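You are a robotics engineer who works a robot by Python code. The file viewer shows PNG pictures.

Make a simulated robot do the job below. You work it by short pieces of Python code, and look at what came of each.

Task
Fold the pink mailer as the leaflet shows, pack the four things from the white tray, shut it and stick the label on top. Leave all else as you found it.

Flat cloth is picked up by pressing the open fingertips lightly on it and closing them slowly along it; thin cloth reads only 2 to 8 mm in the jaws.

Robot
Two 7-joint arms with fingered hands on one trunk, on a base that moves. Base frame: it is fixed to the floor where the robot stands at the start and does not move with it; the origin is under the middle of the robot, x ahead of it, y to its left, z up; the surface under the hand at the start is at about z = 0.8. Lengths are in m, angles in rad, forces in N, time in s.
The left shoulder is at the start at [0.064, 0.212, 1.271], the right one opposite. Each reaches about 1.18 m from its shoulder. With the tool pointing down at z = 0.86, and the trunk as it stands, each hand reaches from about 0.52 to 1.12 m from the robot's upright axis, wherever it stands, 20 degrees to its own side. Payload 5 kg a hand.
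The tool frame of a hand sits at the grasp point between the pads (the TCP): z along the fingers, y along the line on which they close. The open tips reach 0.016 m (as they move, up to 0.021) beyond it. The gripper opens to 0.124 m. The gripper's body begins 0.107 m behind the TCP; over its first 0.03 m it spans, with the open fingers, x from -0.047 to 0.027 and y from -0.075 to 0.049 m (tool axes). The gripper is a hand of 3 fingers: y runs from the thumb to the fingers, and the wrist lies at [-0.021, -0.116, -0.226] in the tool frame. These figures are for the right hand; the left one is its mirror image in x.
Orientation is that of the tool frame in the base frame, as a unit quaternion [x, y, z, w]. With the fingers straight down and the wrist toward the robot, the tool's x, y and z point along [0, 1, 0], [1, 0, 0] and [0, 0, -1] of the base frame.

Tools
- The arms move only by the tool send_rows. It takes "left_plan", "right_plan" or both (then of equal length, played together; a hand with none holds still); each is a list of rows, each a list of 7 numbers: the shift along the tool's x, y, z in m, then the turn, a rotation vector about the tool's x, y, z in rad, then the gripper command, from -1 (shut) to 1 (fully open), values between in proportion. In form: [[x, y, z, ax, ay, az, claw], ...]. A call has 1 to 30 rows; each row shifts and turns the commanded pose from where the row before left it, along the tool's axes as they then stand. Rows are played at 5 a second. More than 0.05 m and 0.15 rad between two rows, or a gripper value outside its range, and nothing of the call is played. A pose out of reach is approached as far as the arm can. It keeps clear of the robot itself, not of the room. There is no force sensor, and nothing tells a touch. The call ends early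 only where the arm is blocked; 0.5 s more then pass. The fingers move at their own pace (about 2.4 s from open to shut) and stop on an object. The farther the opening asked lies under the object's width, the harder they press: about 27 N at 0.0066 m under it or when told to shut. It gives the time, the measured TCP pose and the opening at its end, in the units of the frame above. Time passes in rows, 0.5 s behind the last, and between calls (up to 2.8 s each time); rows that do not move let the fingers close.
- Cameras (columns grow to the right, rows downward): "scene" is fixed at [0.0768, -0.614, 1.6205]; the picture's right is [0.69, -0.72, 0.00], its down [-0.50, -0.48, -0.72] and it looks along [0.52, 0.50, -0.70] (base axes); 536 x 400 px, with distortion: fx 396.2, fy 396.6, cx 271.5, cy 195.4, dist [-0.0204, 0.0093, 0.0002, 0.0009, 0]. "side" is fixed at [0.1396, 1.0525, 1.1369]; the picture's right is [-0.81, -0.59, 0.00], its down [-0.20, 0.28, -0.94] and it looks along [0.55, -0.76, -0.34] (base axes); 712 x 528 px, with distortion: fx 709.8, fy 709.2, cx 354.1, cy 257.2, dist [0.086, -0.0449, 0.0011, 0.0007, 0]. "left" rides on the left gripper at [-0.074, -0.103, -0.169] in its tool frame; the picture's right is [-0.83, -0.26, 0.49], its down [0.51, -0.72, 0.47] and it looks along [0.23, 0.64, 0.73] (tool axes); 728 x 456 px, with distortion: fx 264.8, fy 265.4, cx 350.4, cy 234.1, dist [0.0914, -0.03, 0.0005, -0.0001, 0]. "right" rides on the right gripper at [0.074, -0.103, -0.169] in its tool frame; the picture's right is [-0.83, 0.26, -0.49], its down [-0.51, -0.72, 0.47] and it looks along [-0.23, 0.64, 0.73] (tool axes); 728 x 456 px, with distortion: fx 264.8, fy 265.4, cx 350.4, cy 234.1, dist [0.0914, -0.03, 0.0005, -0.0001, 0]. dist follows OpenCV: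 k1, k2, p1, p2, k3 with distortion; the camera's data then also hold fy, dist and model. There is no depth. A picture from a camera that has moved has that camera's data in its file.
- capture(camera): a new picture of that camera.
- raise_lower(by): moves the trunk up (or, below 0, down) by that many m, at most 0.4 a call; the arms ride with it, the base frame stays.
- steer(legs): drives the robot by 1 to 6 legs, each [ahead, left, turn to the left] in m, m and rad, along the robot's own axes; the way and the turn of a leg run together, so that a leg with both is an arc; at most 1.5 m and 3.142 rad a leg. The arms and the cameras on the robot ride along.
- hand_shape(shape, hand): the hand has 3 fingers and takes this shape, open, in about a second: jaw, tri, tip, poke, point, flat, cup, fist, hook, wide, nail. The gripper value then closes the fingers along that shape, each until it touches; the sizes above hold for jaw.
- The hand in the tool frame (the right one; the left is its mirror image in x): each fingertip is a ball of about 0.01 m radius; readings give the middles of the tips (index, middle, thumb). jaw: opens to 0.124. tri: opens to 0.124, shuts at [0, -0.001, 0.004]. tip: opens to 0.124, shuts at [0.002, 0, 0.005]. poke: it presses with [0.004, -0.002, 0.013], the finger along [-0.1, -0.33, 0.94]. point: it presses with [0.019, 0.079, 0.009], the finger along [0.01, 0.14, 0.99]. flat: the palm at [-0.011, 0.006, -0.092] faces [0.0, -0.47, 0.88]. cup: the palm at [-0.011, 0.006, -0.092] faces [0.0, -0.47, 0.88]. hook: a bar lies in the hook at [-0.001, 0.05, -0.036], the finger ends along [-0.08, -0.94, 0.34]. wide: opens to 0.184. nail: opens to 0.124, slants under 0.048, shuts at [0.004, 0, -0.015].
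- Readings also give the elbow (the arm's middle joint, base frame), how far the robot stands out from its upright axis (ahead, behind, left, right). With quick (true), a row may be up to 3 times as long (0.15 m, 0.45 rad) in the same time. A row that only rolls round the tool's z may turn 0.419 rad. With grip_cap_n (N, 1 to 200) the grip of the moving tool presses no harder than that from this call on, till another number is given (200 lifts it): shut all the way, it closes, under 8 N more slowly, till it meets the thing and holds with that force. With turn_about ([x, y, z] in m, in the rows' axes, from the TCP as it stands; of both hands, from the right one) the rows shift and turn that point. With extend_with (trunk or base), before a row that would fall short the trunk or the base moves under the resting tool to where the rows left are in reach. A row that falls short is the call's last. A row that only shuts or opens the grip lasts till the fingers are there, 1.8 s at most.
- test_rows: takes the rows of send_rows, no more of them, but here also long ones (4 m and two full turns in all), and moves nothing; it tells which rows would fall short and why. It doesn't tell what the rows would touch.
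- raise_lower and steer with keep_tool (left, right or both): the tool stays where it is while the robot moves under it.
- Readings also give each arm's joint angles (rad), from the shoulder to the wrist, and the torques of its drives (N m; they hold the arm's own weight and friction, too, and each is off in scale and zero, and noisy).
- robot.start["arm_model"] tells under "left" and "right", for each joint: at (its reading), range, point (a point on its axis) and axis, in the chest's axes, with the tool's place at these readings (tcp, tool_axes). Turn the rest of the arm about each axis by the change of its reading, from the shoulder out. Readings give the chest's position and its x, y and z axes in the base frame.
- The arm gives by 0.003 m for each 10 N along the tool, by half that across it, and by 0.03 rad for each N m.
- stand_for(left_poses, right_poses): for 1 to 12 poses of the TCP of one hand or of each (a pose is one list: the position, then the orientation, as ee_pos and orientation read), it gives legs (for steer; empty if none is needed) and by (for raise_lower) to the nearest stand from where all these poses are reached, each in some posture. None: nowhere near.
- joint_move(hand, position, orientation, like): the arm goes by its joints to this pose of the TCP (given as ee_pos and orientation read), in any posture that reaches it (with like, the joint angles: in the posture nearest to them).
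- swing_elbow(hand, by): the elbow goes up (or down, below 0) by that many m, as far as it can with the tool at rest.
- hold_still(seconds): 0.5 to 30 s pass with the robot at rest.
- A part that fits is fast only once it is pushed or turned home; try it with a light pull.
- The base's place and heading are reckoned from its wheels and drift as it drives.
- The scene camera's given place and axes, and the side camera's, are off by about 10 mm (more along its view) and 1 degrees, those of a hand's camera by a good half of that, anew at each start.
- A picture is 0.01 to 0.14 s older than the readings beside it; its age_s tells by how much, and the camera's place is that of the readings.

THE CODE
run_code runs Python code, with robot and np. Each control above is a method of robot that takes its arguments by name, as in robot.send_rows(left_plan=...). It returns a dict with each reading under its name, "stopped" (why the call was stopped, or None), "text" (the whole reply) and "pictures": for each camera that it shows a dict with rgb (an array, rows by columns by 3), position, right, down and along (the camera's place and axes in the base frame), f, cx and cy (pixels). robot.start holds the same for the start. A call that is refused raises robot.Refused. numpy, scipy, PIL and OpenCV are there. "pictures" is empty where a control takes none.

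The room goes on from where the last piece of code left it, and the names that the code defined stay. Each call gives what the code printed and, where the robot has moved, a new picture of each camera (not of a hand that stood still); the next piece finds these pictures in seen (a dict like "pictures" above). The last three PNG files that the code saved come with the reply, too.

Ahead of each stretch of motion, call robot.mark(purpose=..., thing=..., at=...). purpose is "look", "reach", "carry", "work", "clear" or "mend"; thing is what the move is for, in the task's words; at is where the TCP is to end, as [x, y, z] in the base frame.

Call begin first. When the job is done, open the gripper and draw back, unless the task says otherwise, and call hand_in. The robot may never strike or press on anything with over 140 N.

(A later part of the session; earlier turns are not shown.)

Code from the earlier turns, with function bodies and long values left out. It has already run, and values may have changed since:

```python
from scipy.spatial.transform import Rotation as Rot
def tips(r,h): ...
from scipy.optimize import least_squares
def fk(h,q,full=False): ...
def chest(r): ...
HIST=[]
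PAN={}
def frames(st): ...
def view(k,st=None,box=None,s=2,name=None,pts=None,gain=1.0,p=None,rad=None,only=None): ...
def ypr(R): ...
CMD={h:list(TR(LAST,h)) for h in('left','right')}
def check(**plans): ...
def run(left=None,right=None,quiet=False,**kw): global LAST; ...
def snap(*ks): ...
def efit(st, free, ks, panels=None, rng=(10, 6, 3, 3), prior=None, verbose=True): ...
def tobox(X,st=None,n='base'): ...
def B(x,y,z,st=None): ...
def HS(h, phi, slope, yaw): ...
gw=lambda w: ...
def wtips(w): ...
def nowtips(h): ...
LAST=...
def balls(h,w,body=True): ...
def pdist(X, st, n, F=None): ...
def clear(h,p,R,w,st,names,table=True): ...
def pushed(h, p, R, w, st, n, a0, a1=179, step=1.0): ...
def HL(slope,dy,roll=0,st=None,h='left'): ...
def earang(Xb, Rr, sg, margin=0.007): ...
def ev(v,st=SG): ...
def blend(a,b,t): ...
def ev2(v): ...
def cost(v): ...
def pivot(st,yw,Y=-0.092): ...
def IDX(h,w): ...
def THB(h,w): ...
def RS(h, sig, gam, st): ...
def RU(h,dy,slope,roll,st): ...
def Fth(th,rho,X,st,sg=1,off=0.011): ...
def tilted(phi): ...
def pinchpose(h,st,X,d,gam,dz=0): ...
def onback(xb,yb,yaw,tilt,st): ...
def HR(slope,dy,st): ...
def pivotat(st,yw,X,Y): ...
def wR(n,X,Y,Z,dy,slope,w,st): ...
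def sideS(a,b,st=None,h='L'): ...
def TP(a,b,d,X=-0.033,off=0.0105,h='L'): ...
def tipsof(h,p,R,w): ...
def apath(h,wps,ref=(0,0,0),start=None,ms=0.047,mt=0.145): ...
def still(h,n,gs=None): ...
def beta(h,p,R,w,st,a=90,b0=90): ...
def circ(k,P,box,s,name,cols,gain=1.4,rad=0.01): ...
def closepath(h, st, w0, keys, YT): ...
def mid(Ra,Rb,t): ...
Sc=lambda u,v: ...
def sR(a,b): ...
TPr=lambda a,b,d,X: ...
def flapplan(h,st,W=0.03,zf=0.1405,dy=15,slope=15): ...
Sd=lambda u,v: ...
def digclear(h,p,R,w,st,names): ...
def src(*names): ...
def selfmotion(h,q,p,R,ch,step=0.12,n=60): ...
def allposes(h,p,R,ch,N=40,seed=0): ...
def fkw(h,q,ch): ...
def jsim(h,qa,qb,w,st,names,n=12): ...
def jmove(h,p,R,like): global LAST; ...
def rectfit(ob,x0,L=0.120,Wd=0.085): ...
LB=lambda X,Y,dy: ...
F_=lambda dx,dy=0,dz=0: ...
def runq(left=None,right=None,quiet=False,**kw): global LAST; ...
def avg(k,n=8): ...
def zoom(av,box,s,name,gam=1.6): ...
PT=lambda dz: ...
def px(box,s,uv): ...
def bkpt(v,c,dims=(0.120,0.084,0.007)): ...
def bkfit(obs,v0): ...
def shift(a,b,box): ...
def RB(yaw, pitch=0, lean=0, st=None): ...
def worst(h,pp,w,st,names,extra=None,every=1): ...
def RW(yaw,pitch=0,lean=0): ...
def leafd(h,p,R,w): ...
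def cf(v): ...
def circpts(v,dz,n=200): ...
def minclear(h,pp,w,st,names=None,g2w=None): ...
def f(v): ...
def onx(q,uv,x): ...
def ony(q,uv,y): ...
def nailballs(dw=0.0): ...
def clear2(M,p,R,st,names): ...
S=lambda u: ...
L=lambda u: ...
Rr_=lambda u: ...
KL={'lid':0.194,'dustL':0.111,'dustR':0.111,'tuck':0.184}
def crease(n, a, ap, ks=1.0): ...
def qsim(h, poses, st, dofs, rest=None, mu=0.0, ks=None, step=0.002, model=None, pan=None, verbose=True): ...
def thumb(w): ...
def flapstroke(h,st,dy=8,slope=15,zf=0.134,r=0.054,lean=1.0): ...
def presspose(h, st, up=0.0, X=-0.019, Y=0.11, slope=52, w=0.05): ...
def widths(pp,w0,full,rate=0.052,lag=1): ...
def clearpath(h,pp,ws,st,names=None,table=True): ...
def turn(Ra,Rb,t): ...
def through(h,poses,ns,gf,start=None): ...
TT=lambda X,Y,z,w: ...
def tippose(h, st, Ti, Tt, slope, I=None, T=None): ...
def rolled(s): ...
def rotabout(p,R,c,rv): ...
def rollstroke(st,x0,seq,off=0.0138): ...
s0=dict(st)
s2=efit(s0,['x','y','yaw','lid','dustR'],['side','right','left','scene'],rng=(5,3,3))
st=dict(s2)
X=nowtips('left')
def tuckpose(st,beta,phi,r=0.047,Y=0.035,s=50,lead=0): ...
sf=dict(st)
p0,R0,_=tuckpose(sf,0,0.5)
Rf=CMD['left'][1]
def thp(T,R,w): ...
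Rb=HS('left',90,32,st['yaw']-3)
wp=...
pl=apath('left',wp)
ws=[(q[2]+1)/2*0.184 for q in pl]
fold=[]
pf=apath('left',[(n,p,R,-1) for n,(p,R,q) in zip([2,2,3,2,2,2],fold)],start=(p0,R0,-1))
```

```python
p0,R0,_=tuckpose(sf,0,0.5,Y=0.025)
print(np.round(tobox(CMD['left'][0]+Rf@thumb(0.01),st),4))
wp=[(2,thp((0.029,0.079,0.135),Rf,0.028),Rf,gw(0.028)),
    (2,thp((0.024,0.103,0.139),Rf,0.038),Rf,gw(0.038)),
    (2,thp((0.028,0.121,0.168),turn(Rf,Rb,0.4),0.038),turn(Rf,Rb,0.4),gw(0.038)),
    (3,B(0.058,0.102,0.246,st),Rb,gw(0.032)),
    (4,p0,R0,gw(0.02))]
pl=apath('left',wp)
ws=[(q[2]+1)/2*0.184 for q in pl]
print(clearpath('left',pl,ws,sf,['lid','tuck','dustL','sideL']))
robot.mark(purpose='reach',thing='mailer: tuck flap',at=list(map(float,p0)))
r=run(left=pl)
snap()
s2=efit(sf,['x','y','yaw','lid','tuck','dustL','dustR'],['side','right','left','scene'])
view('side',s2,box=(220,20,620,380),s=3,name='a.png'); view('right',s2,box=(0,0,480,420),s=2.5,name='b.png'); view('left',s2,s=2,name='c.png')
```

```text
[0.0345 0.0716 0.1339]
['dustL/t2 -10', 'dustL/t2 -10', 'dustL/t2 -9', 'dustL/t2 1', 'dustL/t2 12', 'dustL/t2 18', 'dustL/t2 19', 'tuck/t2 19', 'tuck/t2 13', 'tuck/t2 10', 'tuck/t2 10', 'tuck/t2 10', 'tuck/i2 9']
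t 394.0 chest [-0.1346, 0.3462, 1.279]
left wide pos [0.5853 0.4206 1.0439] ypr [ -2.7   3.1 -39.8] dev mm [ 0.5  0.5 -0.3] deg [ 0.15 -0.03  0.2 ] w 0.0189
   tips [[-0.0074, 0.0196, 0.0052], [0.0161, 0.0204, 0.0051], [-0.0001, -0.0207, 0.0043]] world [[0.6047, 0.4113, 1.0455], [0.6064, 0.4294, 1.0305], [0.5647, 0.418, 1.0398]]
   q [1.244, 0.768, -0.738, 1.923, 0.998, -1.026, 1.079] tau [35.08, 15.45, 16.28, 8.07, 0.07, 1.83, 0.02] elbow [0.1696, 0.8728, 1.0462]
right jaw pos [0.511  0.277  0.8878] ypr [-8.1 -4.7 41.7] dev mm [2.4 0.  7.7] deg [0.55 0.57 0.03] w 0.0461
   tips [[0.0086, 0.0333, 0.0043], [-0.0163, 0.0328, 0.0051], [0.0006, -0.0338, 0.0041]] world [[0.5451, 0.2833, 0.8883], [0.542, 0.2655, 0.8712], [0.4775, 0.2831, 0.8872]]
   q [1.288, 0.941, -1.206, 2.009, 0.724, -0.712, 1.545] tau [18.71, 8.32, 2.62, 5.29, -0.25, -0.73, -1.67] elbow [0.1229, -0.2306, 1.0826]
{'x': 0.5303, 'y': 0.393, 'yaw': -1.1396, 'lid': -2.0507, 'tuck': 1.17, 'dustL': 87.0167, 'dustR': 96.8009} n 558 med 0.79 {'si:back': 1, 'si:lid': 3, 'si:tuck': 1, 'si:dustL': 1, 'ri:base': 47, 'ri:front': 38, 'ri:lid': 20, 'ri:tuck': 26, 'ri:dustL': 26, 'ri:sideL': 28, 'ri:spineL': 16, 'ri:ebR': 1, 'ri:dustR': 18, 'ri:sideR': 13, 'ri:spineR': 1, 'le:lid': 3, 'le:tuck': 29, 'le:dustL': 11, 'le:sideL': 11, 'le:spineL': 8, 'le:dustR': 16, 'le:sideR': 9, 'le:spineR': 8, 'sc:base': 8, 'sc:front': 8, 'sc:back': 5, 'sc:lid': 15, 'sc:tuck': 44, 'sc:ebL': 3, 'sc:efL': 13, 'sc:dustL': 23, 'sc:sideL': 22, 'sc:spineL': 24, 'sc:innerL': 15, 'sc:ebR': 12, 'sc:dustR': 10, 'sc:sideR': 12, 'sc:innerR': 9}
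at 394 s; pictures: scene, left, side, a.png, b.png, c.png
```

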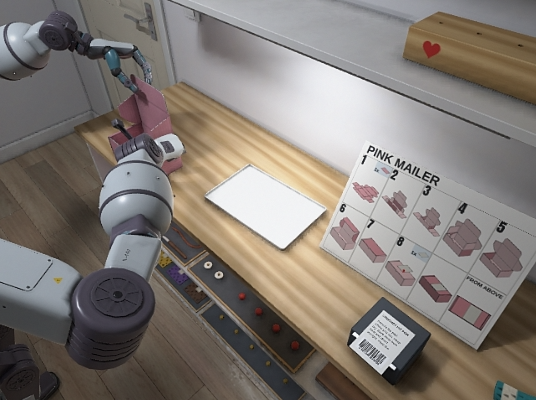

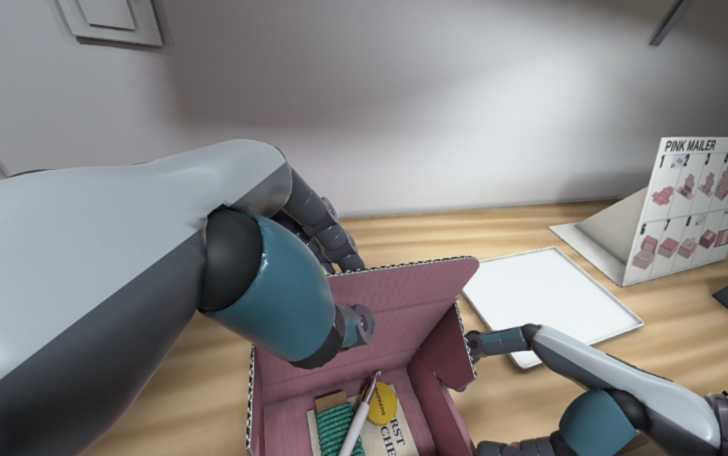

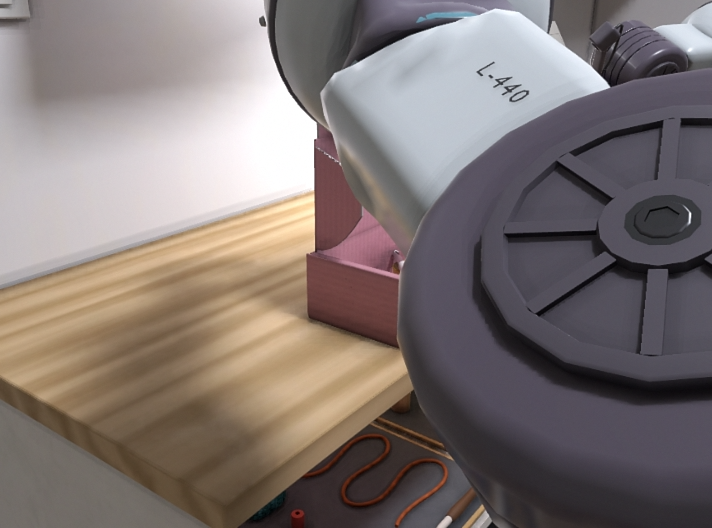

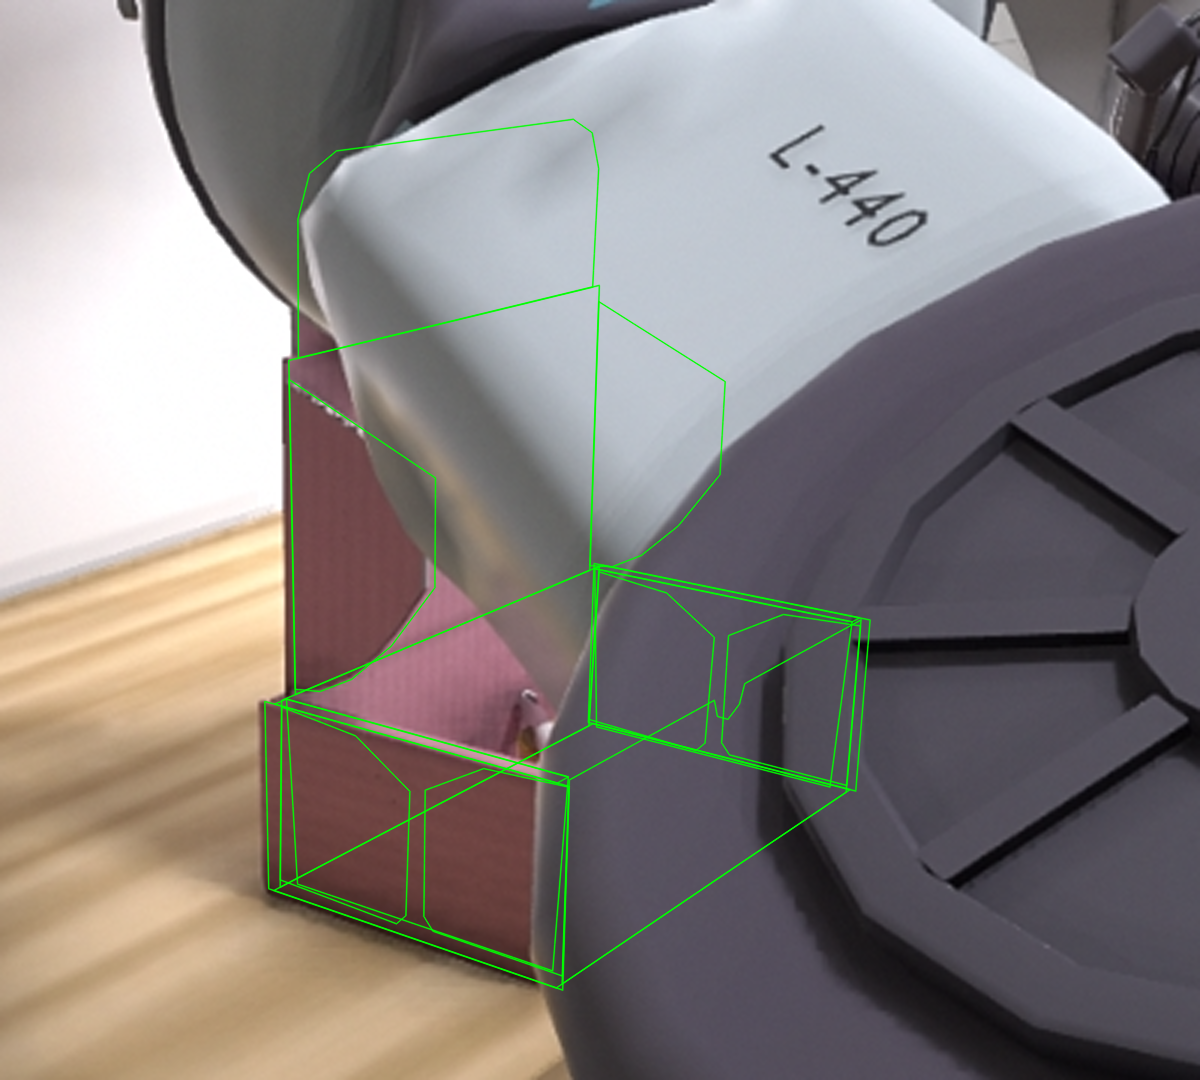

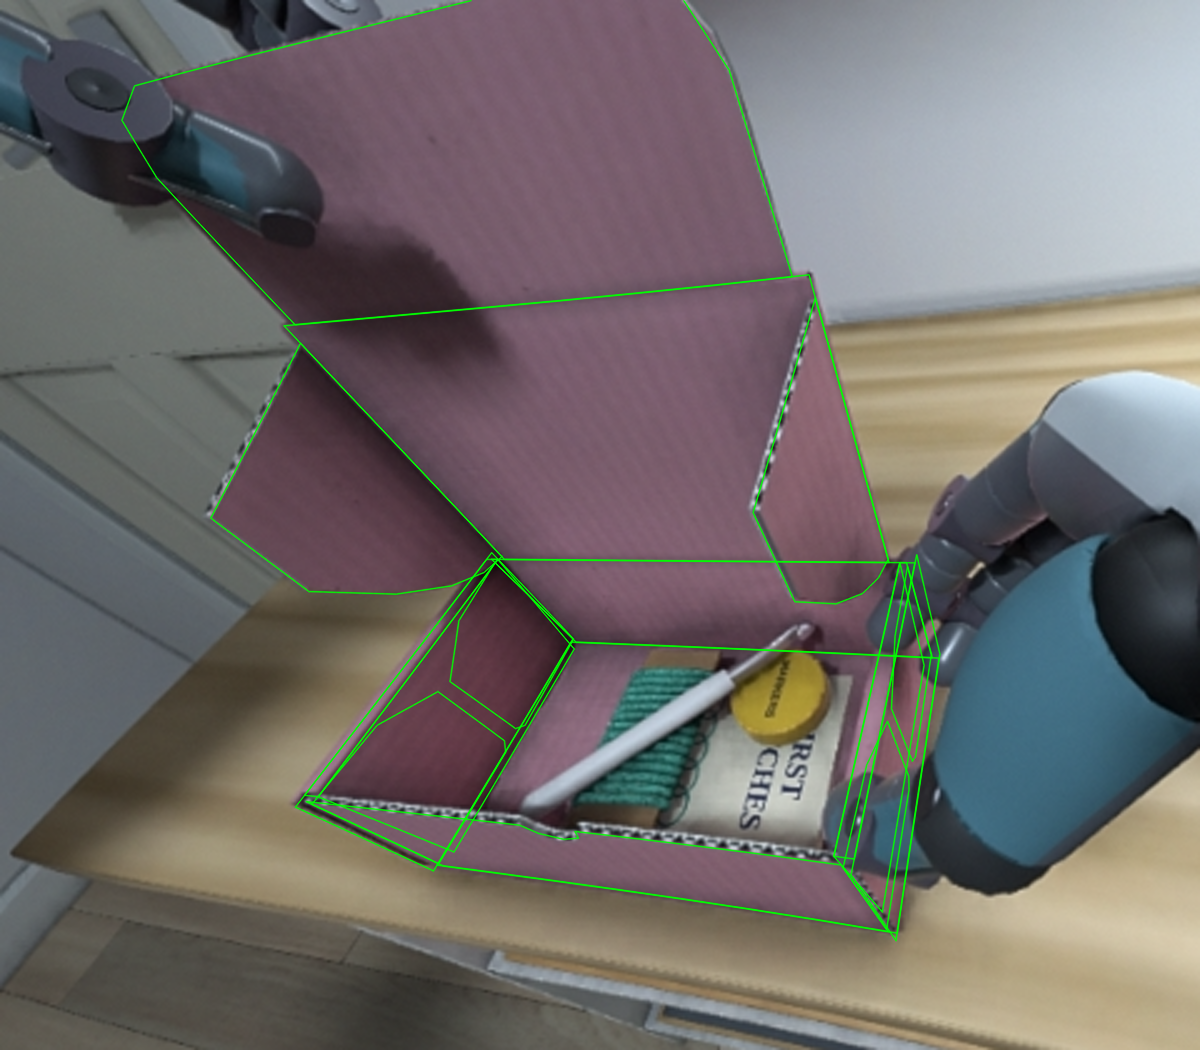

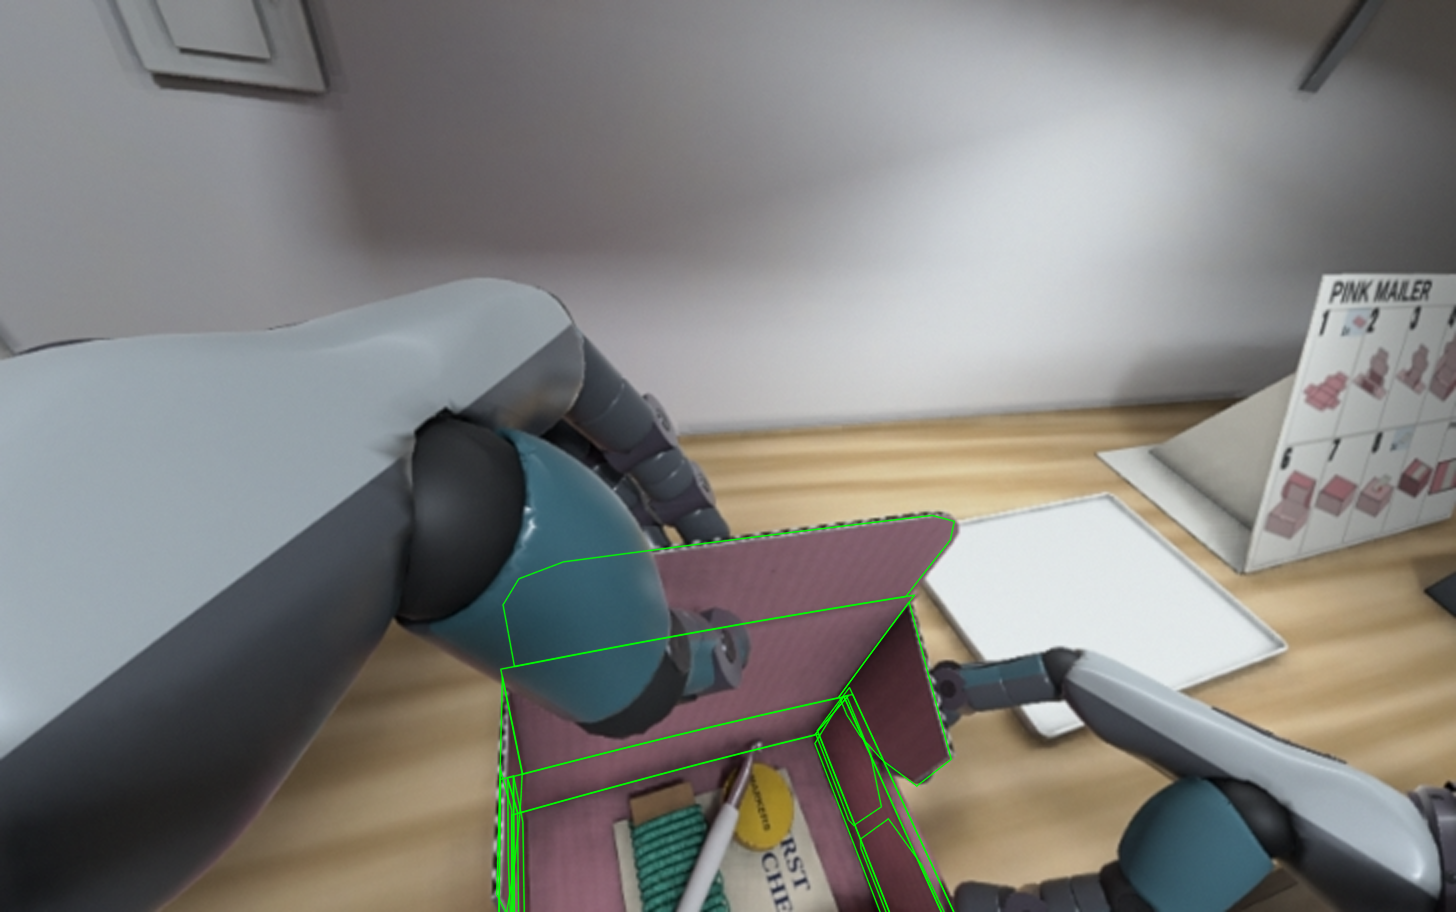

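```python
st=dict(s2); st.update(x=0.531,y=0.3932,yaw=-1.1)
print(np.round(tobox(tips(LAST,'left'),st,'tuck'),4))
pz,Rz_=CMD['left']
qq=dict(st); qq.update(lid=0,tuck=0.5); L0=tobox(pz+Rz_@[0,0,0.004],qq,'tuck'); print(L0)
fold=[]
for phi,be,lead in [(10,1,6),(25,2,4),(45,1,-2),(65,0,-7),(85,-2,-12),(101,-3,-15)]:
    p,R,q=tuckpose(st,be,phi,r=L0[0]-0.2545,Y=L0[1],lead=lead); fold.append((p,R,q))
    print(phi,np.round(p,3),'wrist',np.round(p+R@[0.021,-0.116,-0.226],3),clear('left',p,R,0.003,q,['dustL','sideL','front']))
robot.mark(purpose='work',thing='mailer: tuck flap',at=list(map(float,fold[-1][0])))
pl=[(pz,Rz_,-1.0)]+apath('left',[(n,p,R,-1) for n,(p,R,q) in zip([2,2,2],fold[:3])],start=(pz,Rz_,-1))
r=run(left=pl,grip_cap_n=14)
snap()
s2=efit(fold[2][2],['x','y','yaw','lid','tuck','dustL','dustR'],['side','right','left','scene'])
print(np.round(tobox(nowtips('left'),s2,'tuck'),4))
view('side',s2,box=(220,20,620,380),s=3,name='a.png'); view('right',s2,box=(0,0,480,420),s=2.5,name='b.png'); view('left',s2,s=2,name='c.png')
```

```text
[[ 0.3055  0.0195 -0.0146]
 [ 0.2906  0.0376 -0.0156]
 [ 0.3005  0.0255  0.0256]]
[3.01500451e-01 2.53510892e-02 1.11169017e-05]
10 [0.573 0.42  1.043] wrist [0.415 0.585 1.156] {'dustL': (0.0645, 'm2'), 'sideL': (0.1631, 'm2'), 'front': (0.175, 't2'), 'table': (0.2226, 'm2')}
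25 [0.558 0.421 1.038] wrist [0.378 0.585 1.109] {'dustL': (0.0642, 'm2'), 'sideL': (0.1621, 'm2'), 'front': (0.1611, 't2'), 'table': (0.2179, 't2')}
45 [0.548 0.421 1.028] wrist [0.356 0.586 1.056] {'dustL': (0.0629, 'm2'), 'sideL': (0.1486, 't1'), 'front': (0.1423, 't1'), 'table': (0.2062, 't2')}
65 [0.541 0.421 1.014] wrist [0.348 0.586 0.994] {'dustL': (0.0524, 't1'), 'sideL': (0.1229, 't0'), 'front': (0.1165, 't0'), 'table': (0.1631, 'wrist')}
85 [0.541 0.421 0.999] wrist [0.358 0.586 0.936] {'dustL': (0.0386, 't1'), 'sideL': (0.0872, 'wrist'), 'front': (0.0897, 'wrist'), 'table': (0.1077, 'wrist')}
101 [0.544 0.421 0.986] wrist [0.377 0.585 0.885] {'dustL': (0.0321, 't0'), 'sideL': (0.0529, 'wrist'), 'front': (0.0561, 'wrist'), 'table': (0.0554, 'wrist')}
t 396.9 chest [-0.1355, 0.3476, 1.2795]
left wide pos [0.548  0.423  1.0347] ypr [-32.2  53.5 -26.4] dev mm [0.2 2.2 6.9] deg [ 0.13 -0.21 -0.05] w 0.0
   tips [[-0.0095, 0.01, 0.0061], [0.0149, 0.0065, 0.0038], [-0.0008, -0.0095, 0.0029]] world [[0.5537, 0.4117, 1.0429], [0.5617, 0.4317, 1.0307], [0.5426, 0.4207, 1.0267]]
   q [0.77, 0.745, -0.529, 2.112, 0.243, -0.401, 1.049] tau [20.41, 17.98, 8.37, 8.67, 0.39, 0.73, -0.3] elbow [0.0398, 0.868, 0.9388]
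right jaw pos [0.5108 0.276  0.8848] ypr [-7.2 -3.  41.6] dev mm [ 2.2 -1.   4.7] deg [ 0.23 -0.64 -0.17] w 0.044
   tips [[0.0078, 0.0324, 0.0049], [-0.0163, 0.0328, 0.0051], [-0.0004, -0.0327, 0.0041]] world [[0.5439, 0.2821, 0.885], [0.5421, 0.2643, 0.8689], [0.4784, 0.2814, 0.8828]]
   q [1.271, 0.941, -1.199, 2.014, 0.677, -0.707, 1.56] tau [24.16, 5.27, 8.46, 6.13, -0.01, 0.91, -0.75] elbow [0.1241, -0.2329, 1.0738]
{'x': 0.5349, 'y': 0.3977, 'yaw': -4.3402, 'lid': 10.0552, 'tuck': 18.0742, 'dustL': 88.0087, 'dustR': 97.0101} n 619 med 0.72 {'si:base': 18, 'si:front': 17, 'si:lid': 8, 'si:tuck': 14, 'si:dustL': 4, 'si:dustR': 6, 'ri:base': 49, 'ri:front': 40, 'ri:back': 1, 'ri:lid': 20, 'ri:tuck': 33, 'ri:dustL': 24, 'ri:sideL': 24, 'ri:spineL': 14, 'ri:ebR': 2, 'ri:efR': 1, 'ri:dustR': 18, 'ri:sideR': 18, 'ri:spineR': 1, 'le:lid': 6, 'le:tuck': 30, 'le:dustL': 10, 'le:dustR': 18, 'sc:base': 8, 'sc:front': 11, 'sc:back': 4, 'sc:lid': 40, 'sc:tuck': 50, 'sc:efL': 15, 'sc:dustL': 22, 'sc:sideL': 22, 'sc:spineL': 23, 'sc:innerL': 15, 'sc:ebR': 8, 'sc:dustR': 9, 'sc:sideR': 11, 'sc:innerR': 5}
[[ 0.3011  0.0137 -0.0079]
 [ 0.2875  0.0332 -0.0076]
 [ 0.293   0.0208  0.0101]]
at 397 s; pictures: scene, right, left, side, a.png, b.png, c.png
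```

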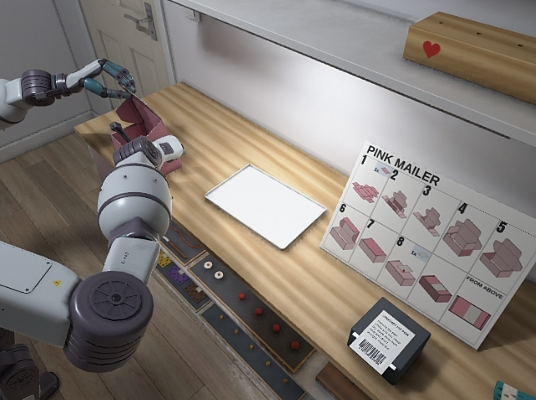

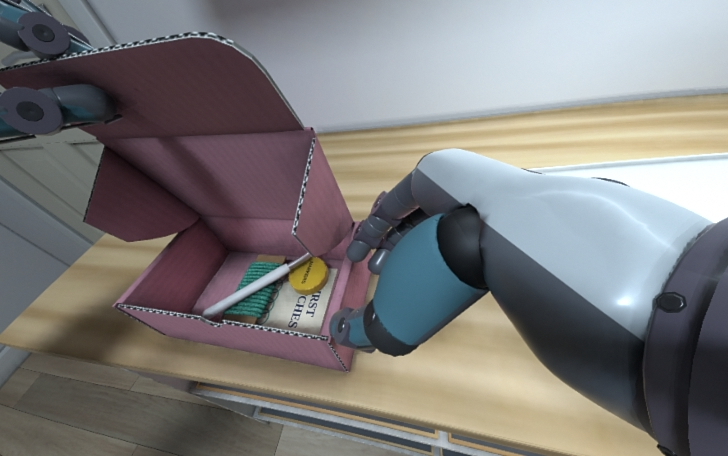

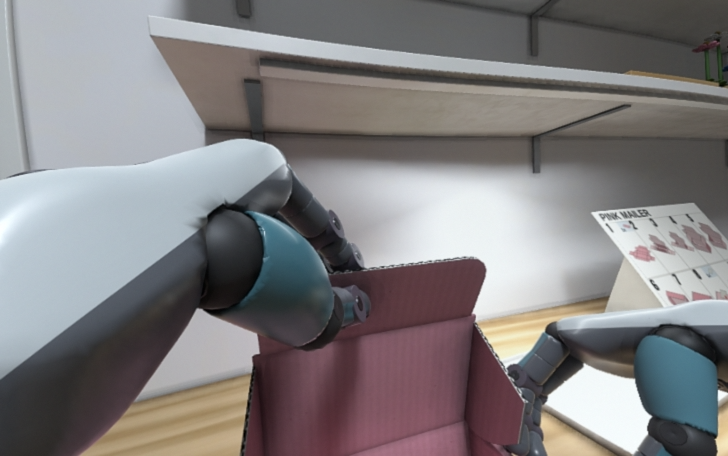

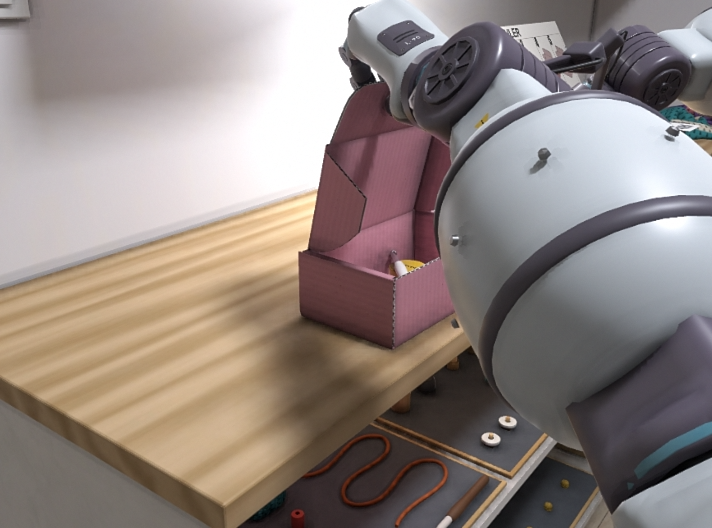

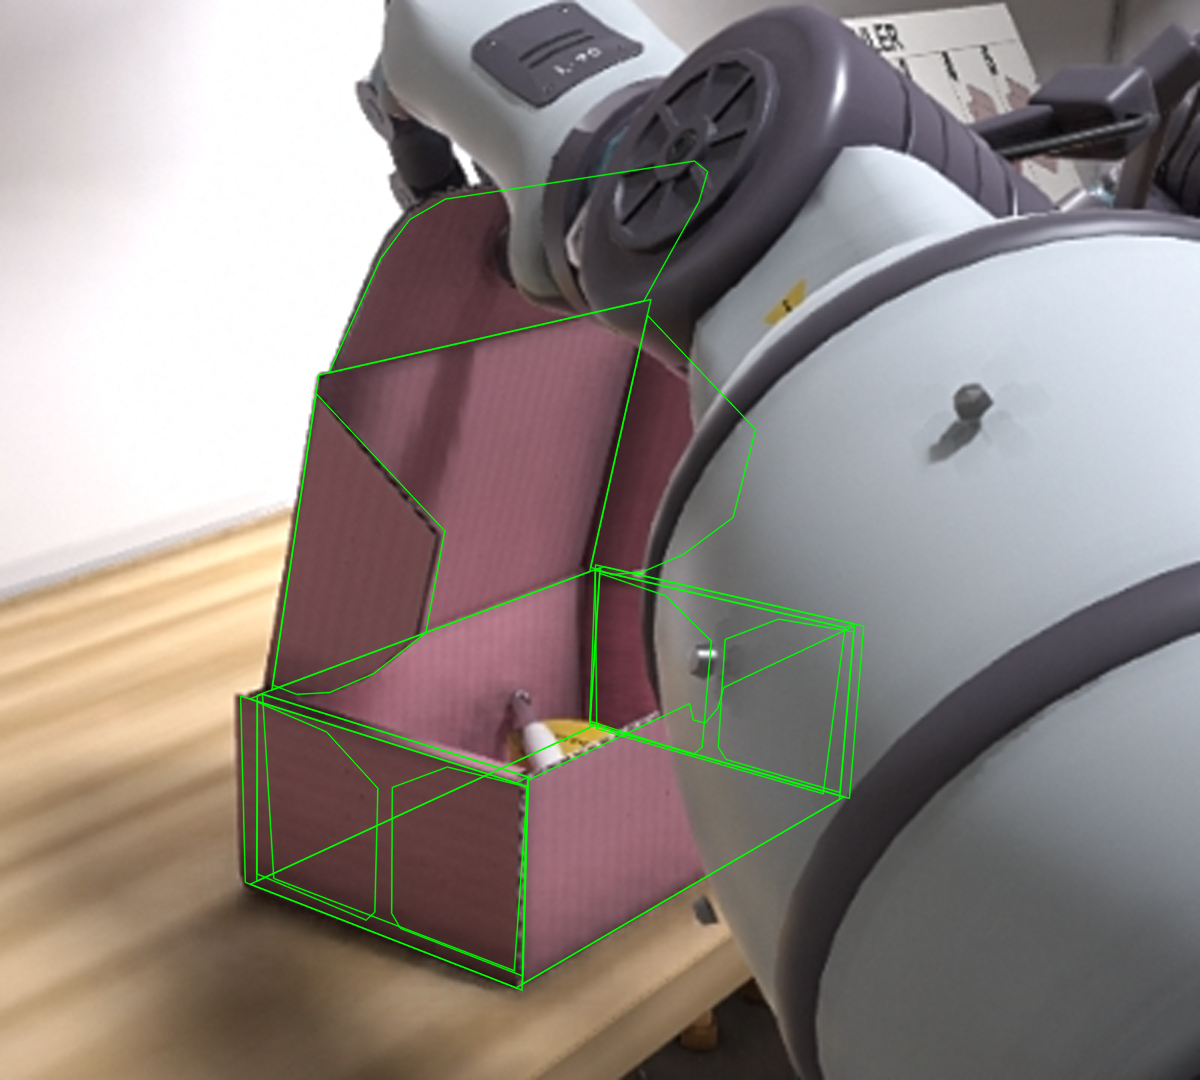

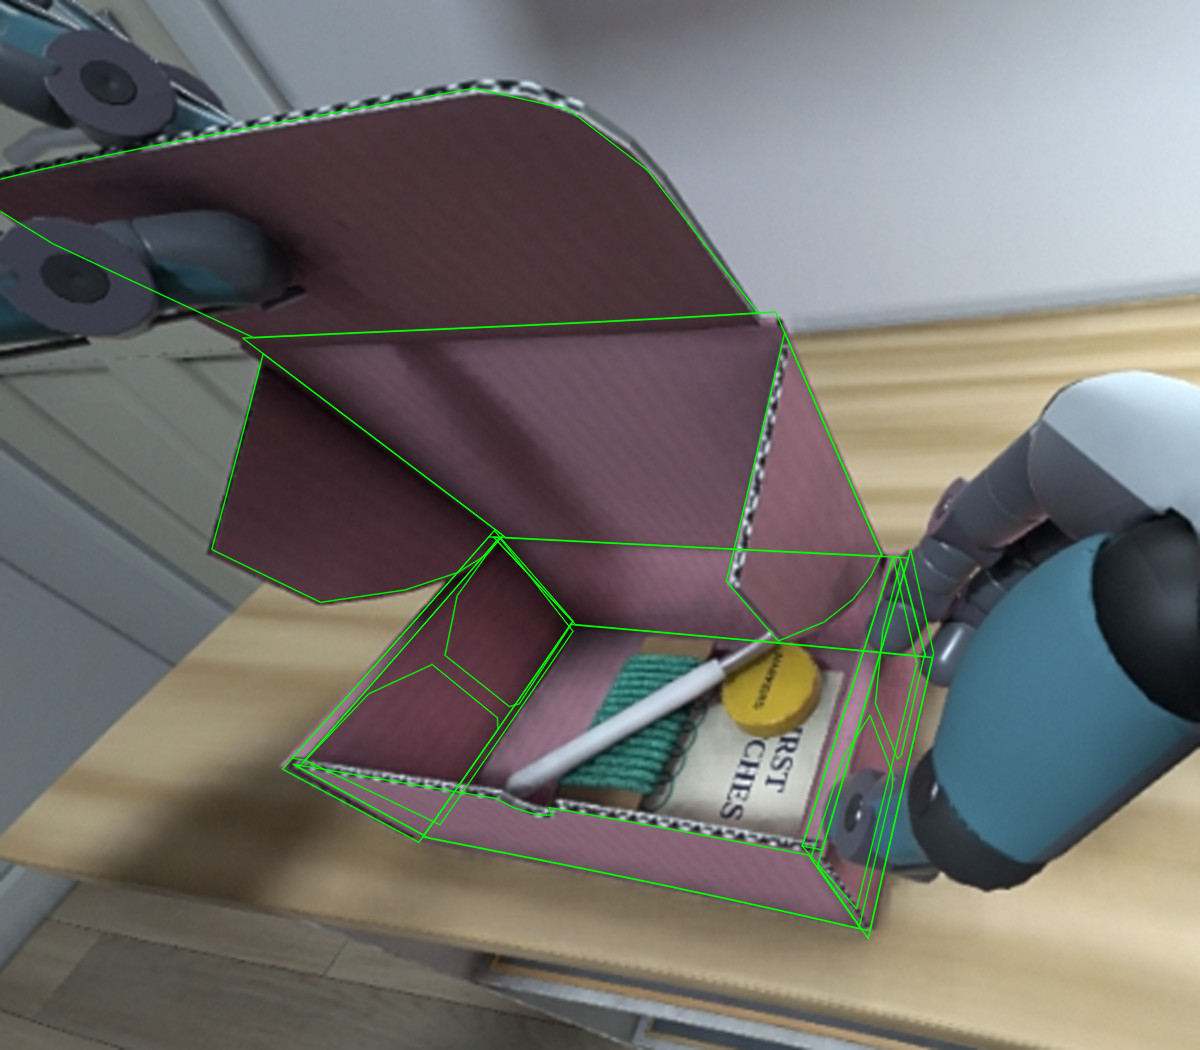

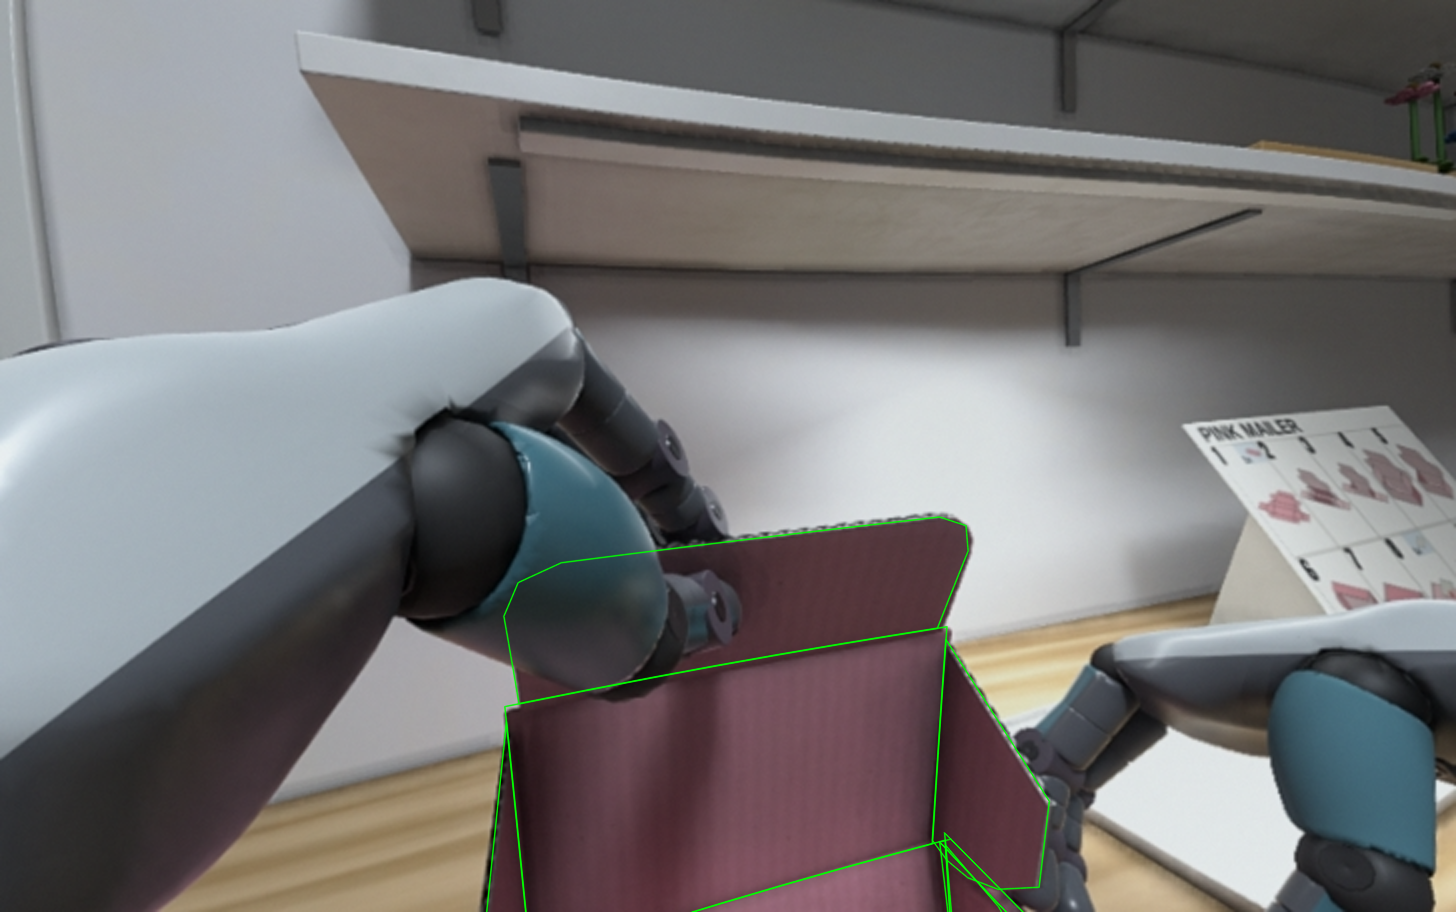

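```python
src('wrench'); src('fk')
def gfeat(h,r):
    q=np.array(r[h+'_joint angles']); c,Rc=chest(r); pp,RR,pts,axs=fk(h,q,True); gz=Rc.T@[0,0,1.]
    masses=[(2,(pts[1]+pts[3])/2),(3,pts[3]),(4,(pts[3]+pts[5])/2),(5,pts[5]),(6,pts[6])]
    A=[]
    for j,X in masses: A.append([np.cross(axs[i],X-pts[i])@gz if i<=j else 0 for i in range(7)])
    for e in RR.T: A.append([np.cross(axs[i],e*0.1)@gz for i in range(7)])
    J=np.r_[Rc@np.cross(axs,pp-pts).T,Rc@axs.T]
    return np.array(A).T,J
G={}
for h in('left','right'):
    D=[(gfeat(h,r)[0],np.array(r[h+'_joint torques'])) for r in HIST if h+'_joint torques' in r]
    def f(v): return np.concatenate([((A@v[:8])*(1+v[8:15])+v[15:22]-t)/np.array([2,2,1,1,.3,.3,.3]) for A,t in D]+[v[8:15]/0.03,v[15:22]/1])
    sol=least_squares(f,np.r_[np.ones(8)*10,np.zeros(14)],loss='cauchy'); G[h]=sol.x
    print(h,np.round(sol.x,2),np.round(np.median(np.abs(sol.fun[:-14].reshape(-1,7)),0),2))
def force(h,r=None):
    r=r or LAST; A,J=gfeat(h,r); v=G[h]; d=(np.array(r[h+'_joint torques'])-v[15:22])/(1+v[8:15])-A@v[:8]
    W=1/np.array([1.5,1.5,1,1,.25,.25,.25]); M=np.r_[J.T*W[:,None],np.diag([0,0,0,3,3,3.])]
    F=np.linalg.lstsq(M,np.r_[d*W,np.zeros(6)],rcond=None)[0]
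    return np.round(F,2),np.round(d,2)
for r in HIST[-6:]:
    print(r['time'],'L',force('left',r)[0],'R',force('right',r)[0])
print(force('left'))
```

```text
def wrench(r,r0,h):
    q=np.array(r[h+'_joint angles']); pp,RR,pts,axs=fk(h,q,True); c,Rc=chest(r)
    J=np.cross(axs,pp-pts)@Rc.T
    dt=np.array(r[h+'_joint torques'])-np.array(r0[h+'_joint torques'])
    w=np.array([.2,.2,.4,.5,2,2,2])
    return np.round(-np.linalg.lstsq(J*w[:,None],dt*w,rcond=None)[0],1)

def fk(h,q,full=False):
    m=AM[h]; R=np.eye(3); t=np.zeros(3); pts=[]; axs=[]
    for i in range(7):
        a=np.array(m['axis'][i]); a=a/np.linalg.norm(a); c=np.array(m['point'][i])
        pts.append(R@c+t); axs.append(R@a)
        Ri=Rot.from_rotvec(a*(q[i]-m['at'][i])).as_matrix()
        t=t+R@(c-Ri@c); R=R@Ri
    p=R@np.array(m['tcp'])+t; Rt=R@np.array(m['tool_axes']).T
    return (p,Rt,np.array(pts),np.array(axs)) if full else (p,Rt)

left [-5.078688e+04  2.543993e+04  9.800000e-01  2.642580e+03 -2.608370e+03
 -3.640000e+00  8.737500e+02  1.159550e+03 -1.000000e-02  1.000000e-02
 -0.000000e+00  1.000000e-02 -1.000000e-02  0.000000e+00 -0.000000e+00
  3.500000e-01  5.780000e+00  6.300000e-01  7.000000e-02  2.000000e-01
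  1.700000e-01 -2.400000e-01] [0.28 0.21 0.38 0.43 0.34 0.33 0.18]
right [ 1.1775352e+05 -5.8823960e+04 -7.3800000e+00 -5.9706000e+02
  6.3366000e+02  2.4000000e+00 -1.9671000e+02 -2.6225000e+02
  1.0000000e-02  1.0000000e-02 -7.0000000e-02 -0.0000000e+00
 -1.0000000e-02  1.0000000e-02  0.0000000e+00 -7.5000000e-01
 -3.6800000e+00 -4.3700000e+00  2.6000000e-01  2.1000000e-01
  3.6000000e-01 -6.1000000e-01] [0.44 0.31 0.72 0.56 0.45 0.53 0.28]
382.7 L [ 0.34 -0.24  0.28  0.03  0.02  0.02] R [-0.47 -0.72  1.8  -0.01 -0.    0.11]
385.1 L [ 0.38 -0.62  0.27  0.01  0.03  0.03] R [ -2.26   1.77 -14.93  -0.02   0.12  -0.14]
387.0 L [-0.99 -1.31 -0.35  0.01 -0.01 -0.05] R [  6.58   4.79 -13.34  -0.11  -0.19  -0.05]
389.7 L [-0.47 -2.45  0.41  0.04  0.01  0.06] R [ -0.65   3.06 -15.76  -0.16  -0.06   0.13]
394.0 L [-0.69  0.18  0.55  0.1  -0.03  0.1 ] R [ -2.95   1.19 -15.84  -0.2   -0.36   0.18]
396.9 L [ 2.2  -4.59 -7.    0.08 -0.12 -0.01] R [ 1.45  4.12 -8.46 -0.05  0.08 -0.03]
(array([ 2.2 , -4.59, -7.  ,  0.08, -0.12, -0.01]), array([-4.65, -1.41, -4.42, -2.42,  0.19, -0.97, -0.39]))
at 397 s; pictures: none, as the robot has not moved
```

```python
st=dict(s2); sp=dict(st); sp.update(x=0.5335,yaw=-2.8)
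fold=[]
for phi,be,lead in [(62,3,-5),(78,2,-10),(93,1,-15),(106,0,-20)]:
    p,R,q=tuckpose(sp,be,phi,r=0.040,Y=0.0222,lead=lead); fold.append((p,R,q))
    print(phi,np.round(p,4),'wrist',np.round(p+R@[0.021,-0.116,-0.226],3),clear('left',p,R,0.003,q,['dustL','sideL','front']))
pl=apath('left',[(n,p,R,-1) for n,(p,R,q) in zip([3,2,2,2],fold)])
print(CMD['left'][0])
robot.mark(purpose='work',thing='mailer: tuck flap',at=list(map(float,fold[-1][0])))
r=run(left=pl)
print('L',force('left')[0],'R',force('right')[0])
snap()
q=dict(st); q.update(lid=2,tuck=92)
s2=efit(q,['x','y','yaw','lid','tuck','dustL','dustR'],['side','right','left','scene'])
print(np.round(tobox(nowtips('left'),s2,'tuck'),4))
view('side',s2,box=(220,20,620,380),s=3,name='a.png'); view('right',s2,box=(0,0,480,420),s=2.5,name='b.png'); view('left',s2,s=2,name='c.png')
```

```text
62 [0.5443 0.422  1.011 ] wrist [0.357 0.593 0.984] {'dustL': (0.0503, 't0'), 'sideL': (0.1191, 't0'), 'front': (0.1114, 't0'), 'table': (0.1501, 'wrist')}
78 [0.5434 0.4221 1.0006] wrist [0.364 0.592 0.94 ] {'dustL': (0.0391, 't0'), 'sideL': (0.0897, 'wrist'), 'front': (0.0919, 't0'), 'table': (0.1083, 'wrist')}
93 [0.5452 0.422  0.9905] wrist [0.377 0.592 0.901] {'dustL': (0.032, 't0'), 'sideL': (0.0627, 'wrist'), 'front': (0.0656, 'wrist'), 'table': (0.0685, 'wrist')}
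106 [0.5489 0.4218 0.982 ] wrist [0.393 0.591 0.872] {'dustL': (0.028, 't0'), 'sideL': (0.042, 'wrist'), 'front': (0.045, 'wrist'), 'table': (0.0355, 'wrist')}
[0.54777605 0.42080527 1.02775934]
t 399.1 chest [-0.1369, 0.3485, 1.2783]
left wide pos [0.5463 0.4247 0.9847] ypr [-43.   88.9  -1.1] dev mm [-2.6  2.9  2.7] deg [-0.17 -0.61 -0.19] w 0.0
   tips [[-0.0097, 0.0072, 0.0058], [0.0154, 0.0106, 0.0052], [0.0015, -0.0107, 0.0039]] world [[0.5441, 0.4137, 0.992], [0.5609, 0.4324, 0.9949], [0.5499, 0.4231, 0.9739]]
   q [0.559, 0.415, -0.328, 1.742, -0.112, 0.574, 0.717] tau [20.83, 13.78, 3.92, 13.02, 0.02, 0.54, 0.06] elbow [-0.0234, 0.7411, 0.8354]
right jaw pos [0.5108 0.2779 0.8843] ypr [-7.2 -2.9 41.5] dev mm [2.2 0.9 4.2] deg [ 0.15 -0.71 -0.19] w 0.044
   tips [[0.0086, 0.0329, 0.0043], [-0.0163, 0.0328, 0.0051], [0.0, -0.0343, 0.0043]] world [[0.5445, 0.2841, 0.8855], [0.5421, 0.2662, 0.8684], [0.4768, 0.2839, 0.8824]]
   q [1.269, 0.941, -1.199, 2.014, 0.674, -0.707, 1.562] tau [24.83, 6.07, 8.05, 6.37, 0.21, 1.01, -0.73] elbow [0.1241, -0.2329, 1.0738]
L [ 0.68 -5.28 -4.74  0.13 -0.07 -0.06] R [ 0.    3.27 -7.62  0.03  0.11 -0.01]
{'x': 0.5514, 'y': 0.3976, 'yaw': -11.9993, 'lid': 7.5116, 'tuck': 92.4676, 'dustL': 85.3735, 'dustR': 98.6537} n 682 med 0.76 {'si:base': 5, 'si:front': 4, 'si:back': 1, 'si:lid': 15, 'si:tuck': 24, 'si:dustL': 3, 'si:sideL': 1, 'si:dustR': 10, 'si:sideR': 21, 'si:spineR': 19, 'si:innerR': 6, 'ri:base': 48, 'ri:front': 44, 'ri:lid': 50, 'ri:tuck': 31, 'ri:dustL': 7, 'ri:sideL': 27, 'ri:spineL': 19, 'ri:ebR': 1, 'ri:efR': 1, 'ri:dustR': 17, 'ri:sideR': 15, 'le:lid': 1, 'le:tuck': 18, 'le:dustL': 15, 'le:dustR': 25, 'le:sideR': 15, 'le:spineR': 30, 'le:innerR': 1, 'sc:base': 5, 'sc:front': 14, 'sc:back': 3, 'sc:lid': 45, 'sc:tuck':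 42, 'sc:efL': 11, 'sc:dustL': 14, 'sc:sideL': 18, 'sc:spineL': 18, 'sc:innerL': 12, 'sc:ebR': 6, 'sc:dustR': 9, 'sc:sideR': 9, 'sc:innerR': 2}
[[ 0.3012  0.0122 -0.006 ]
 [ 0.2881  0.0343 -0.0064]
 [ 0.3019  0.022   0.0122]]
at 399 s; pictures: scene, left, side, a.png, b.png, c.png
```

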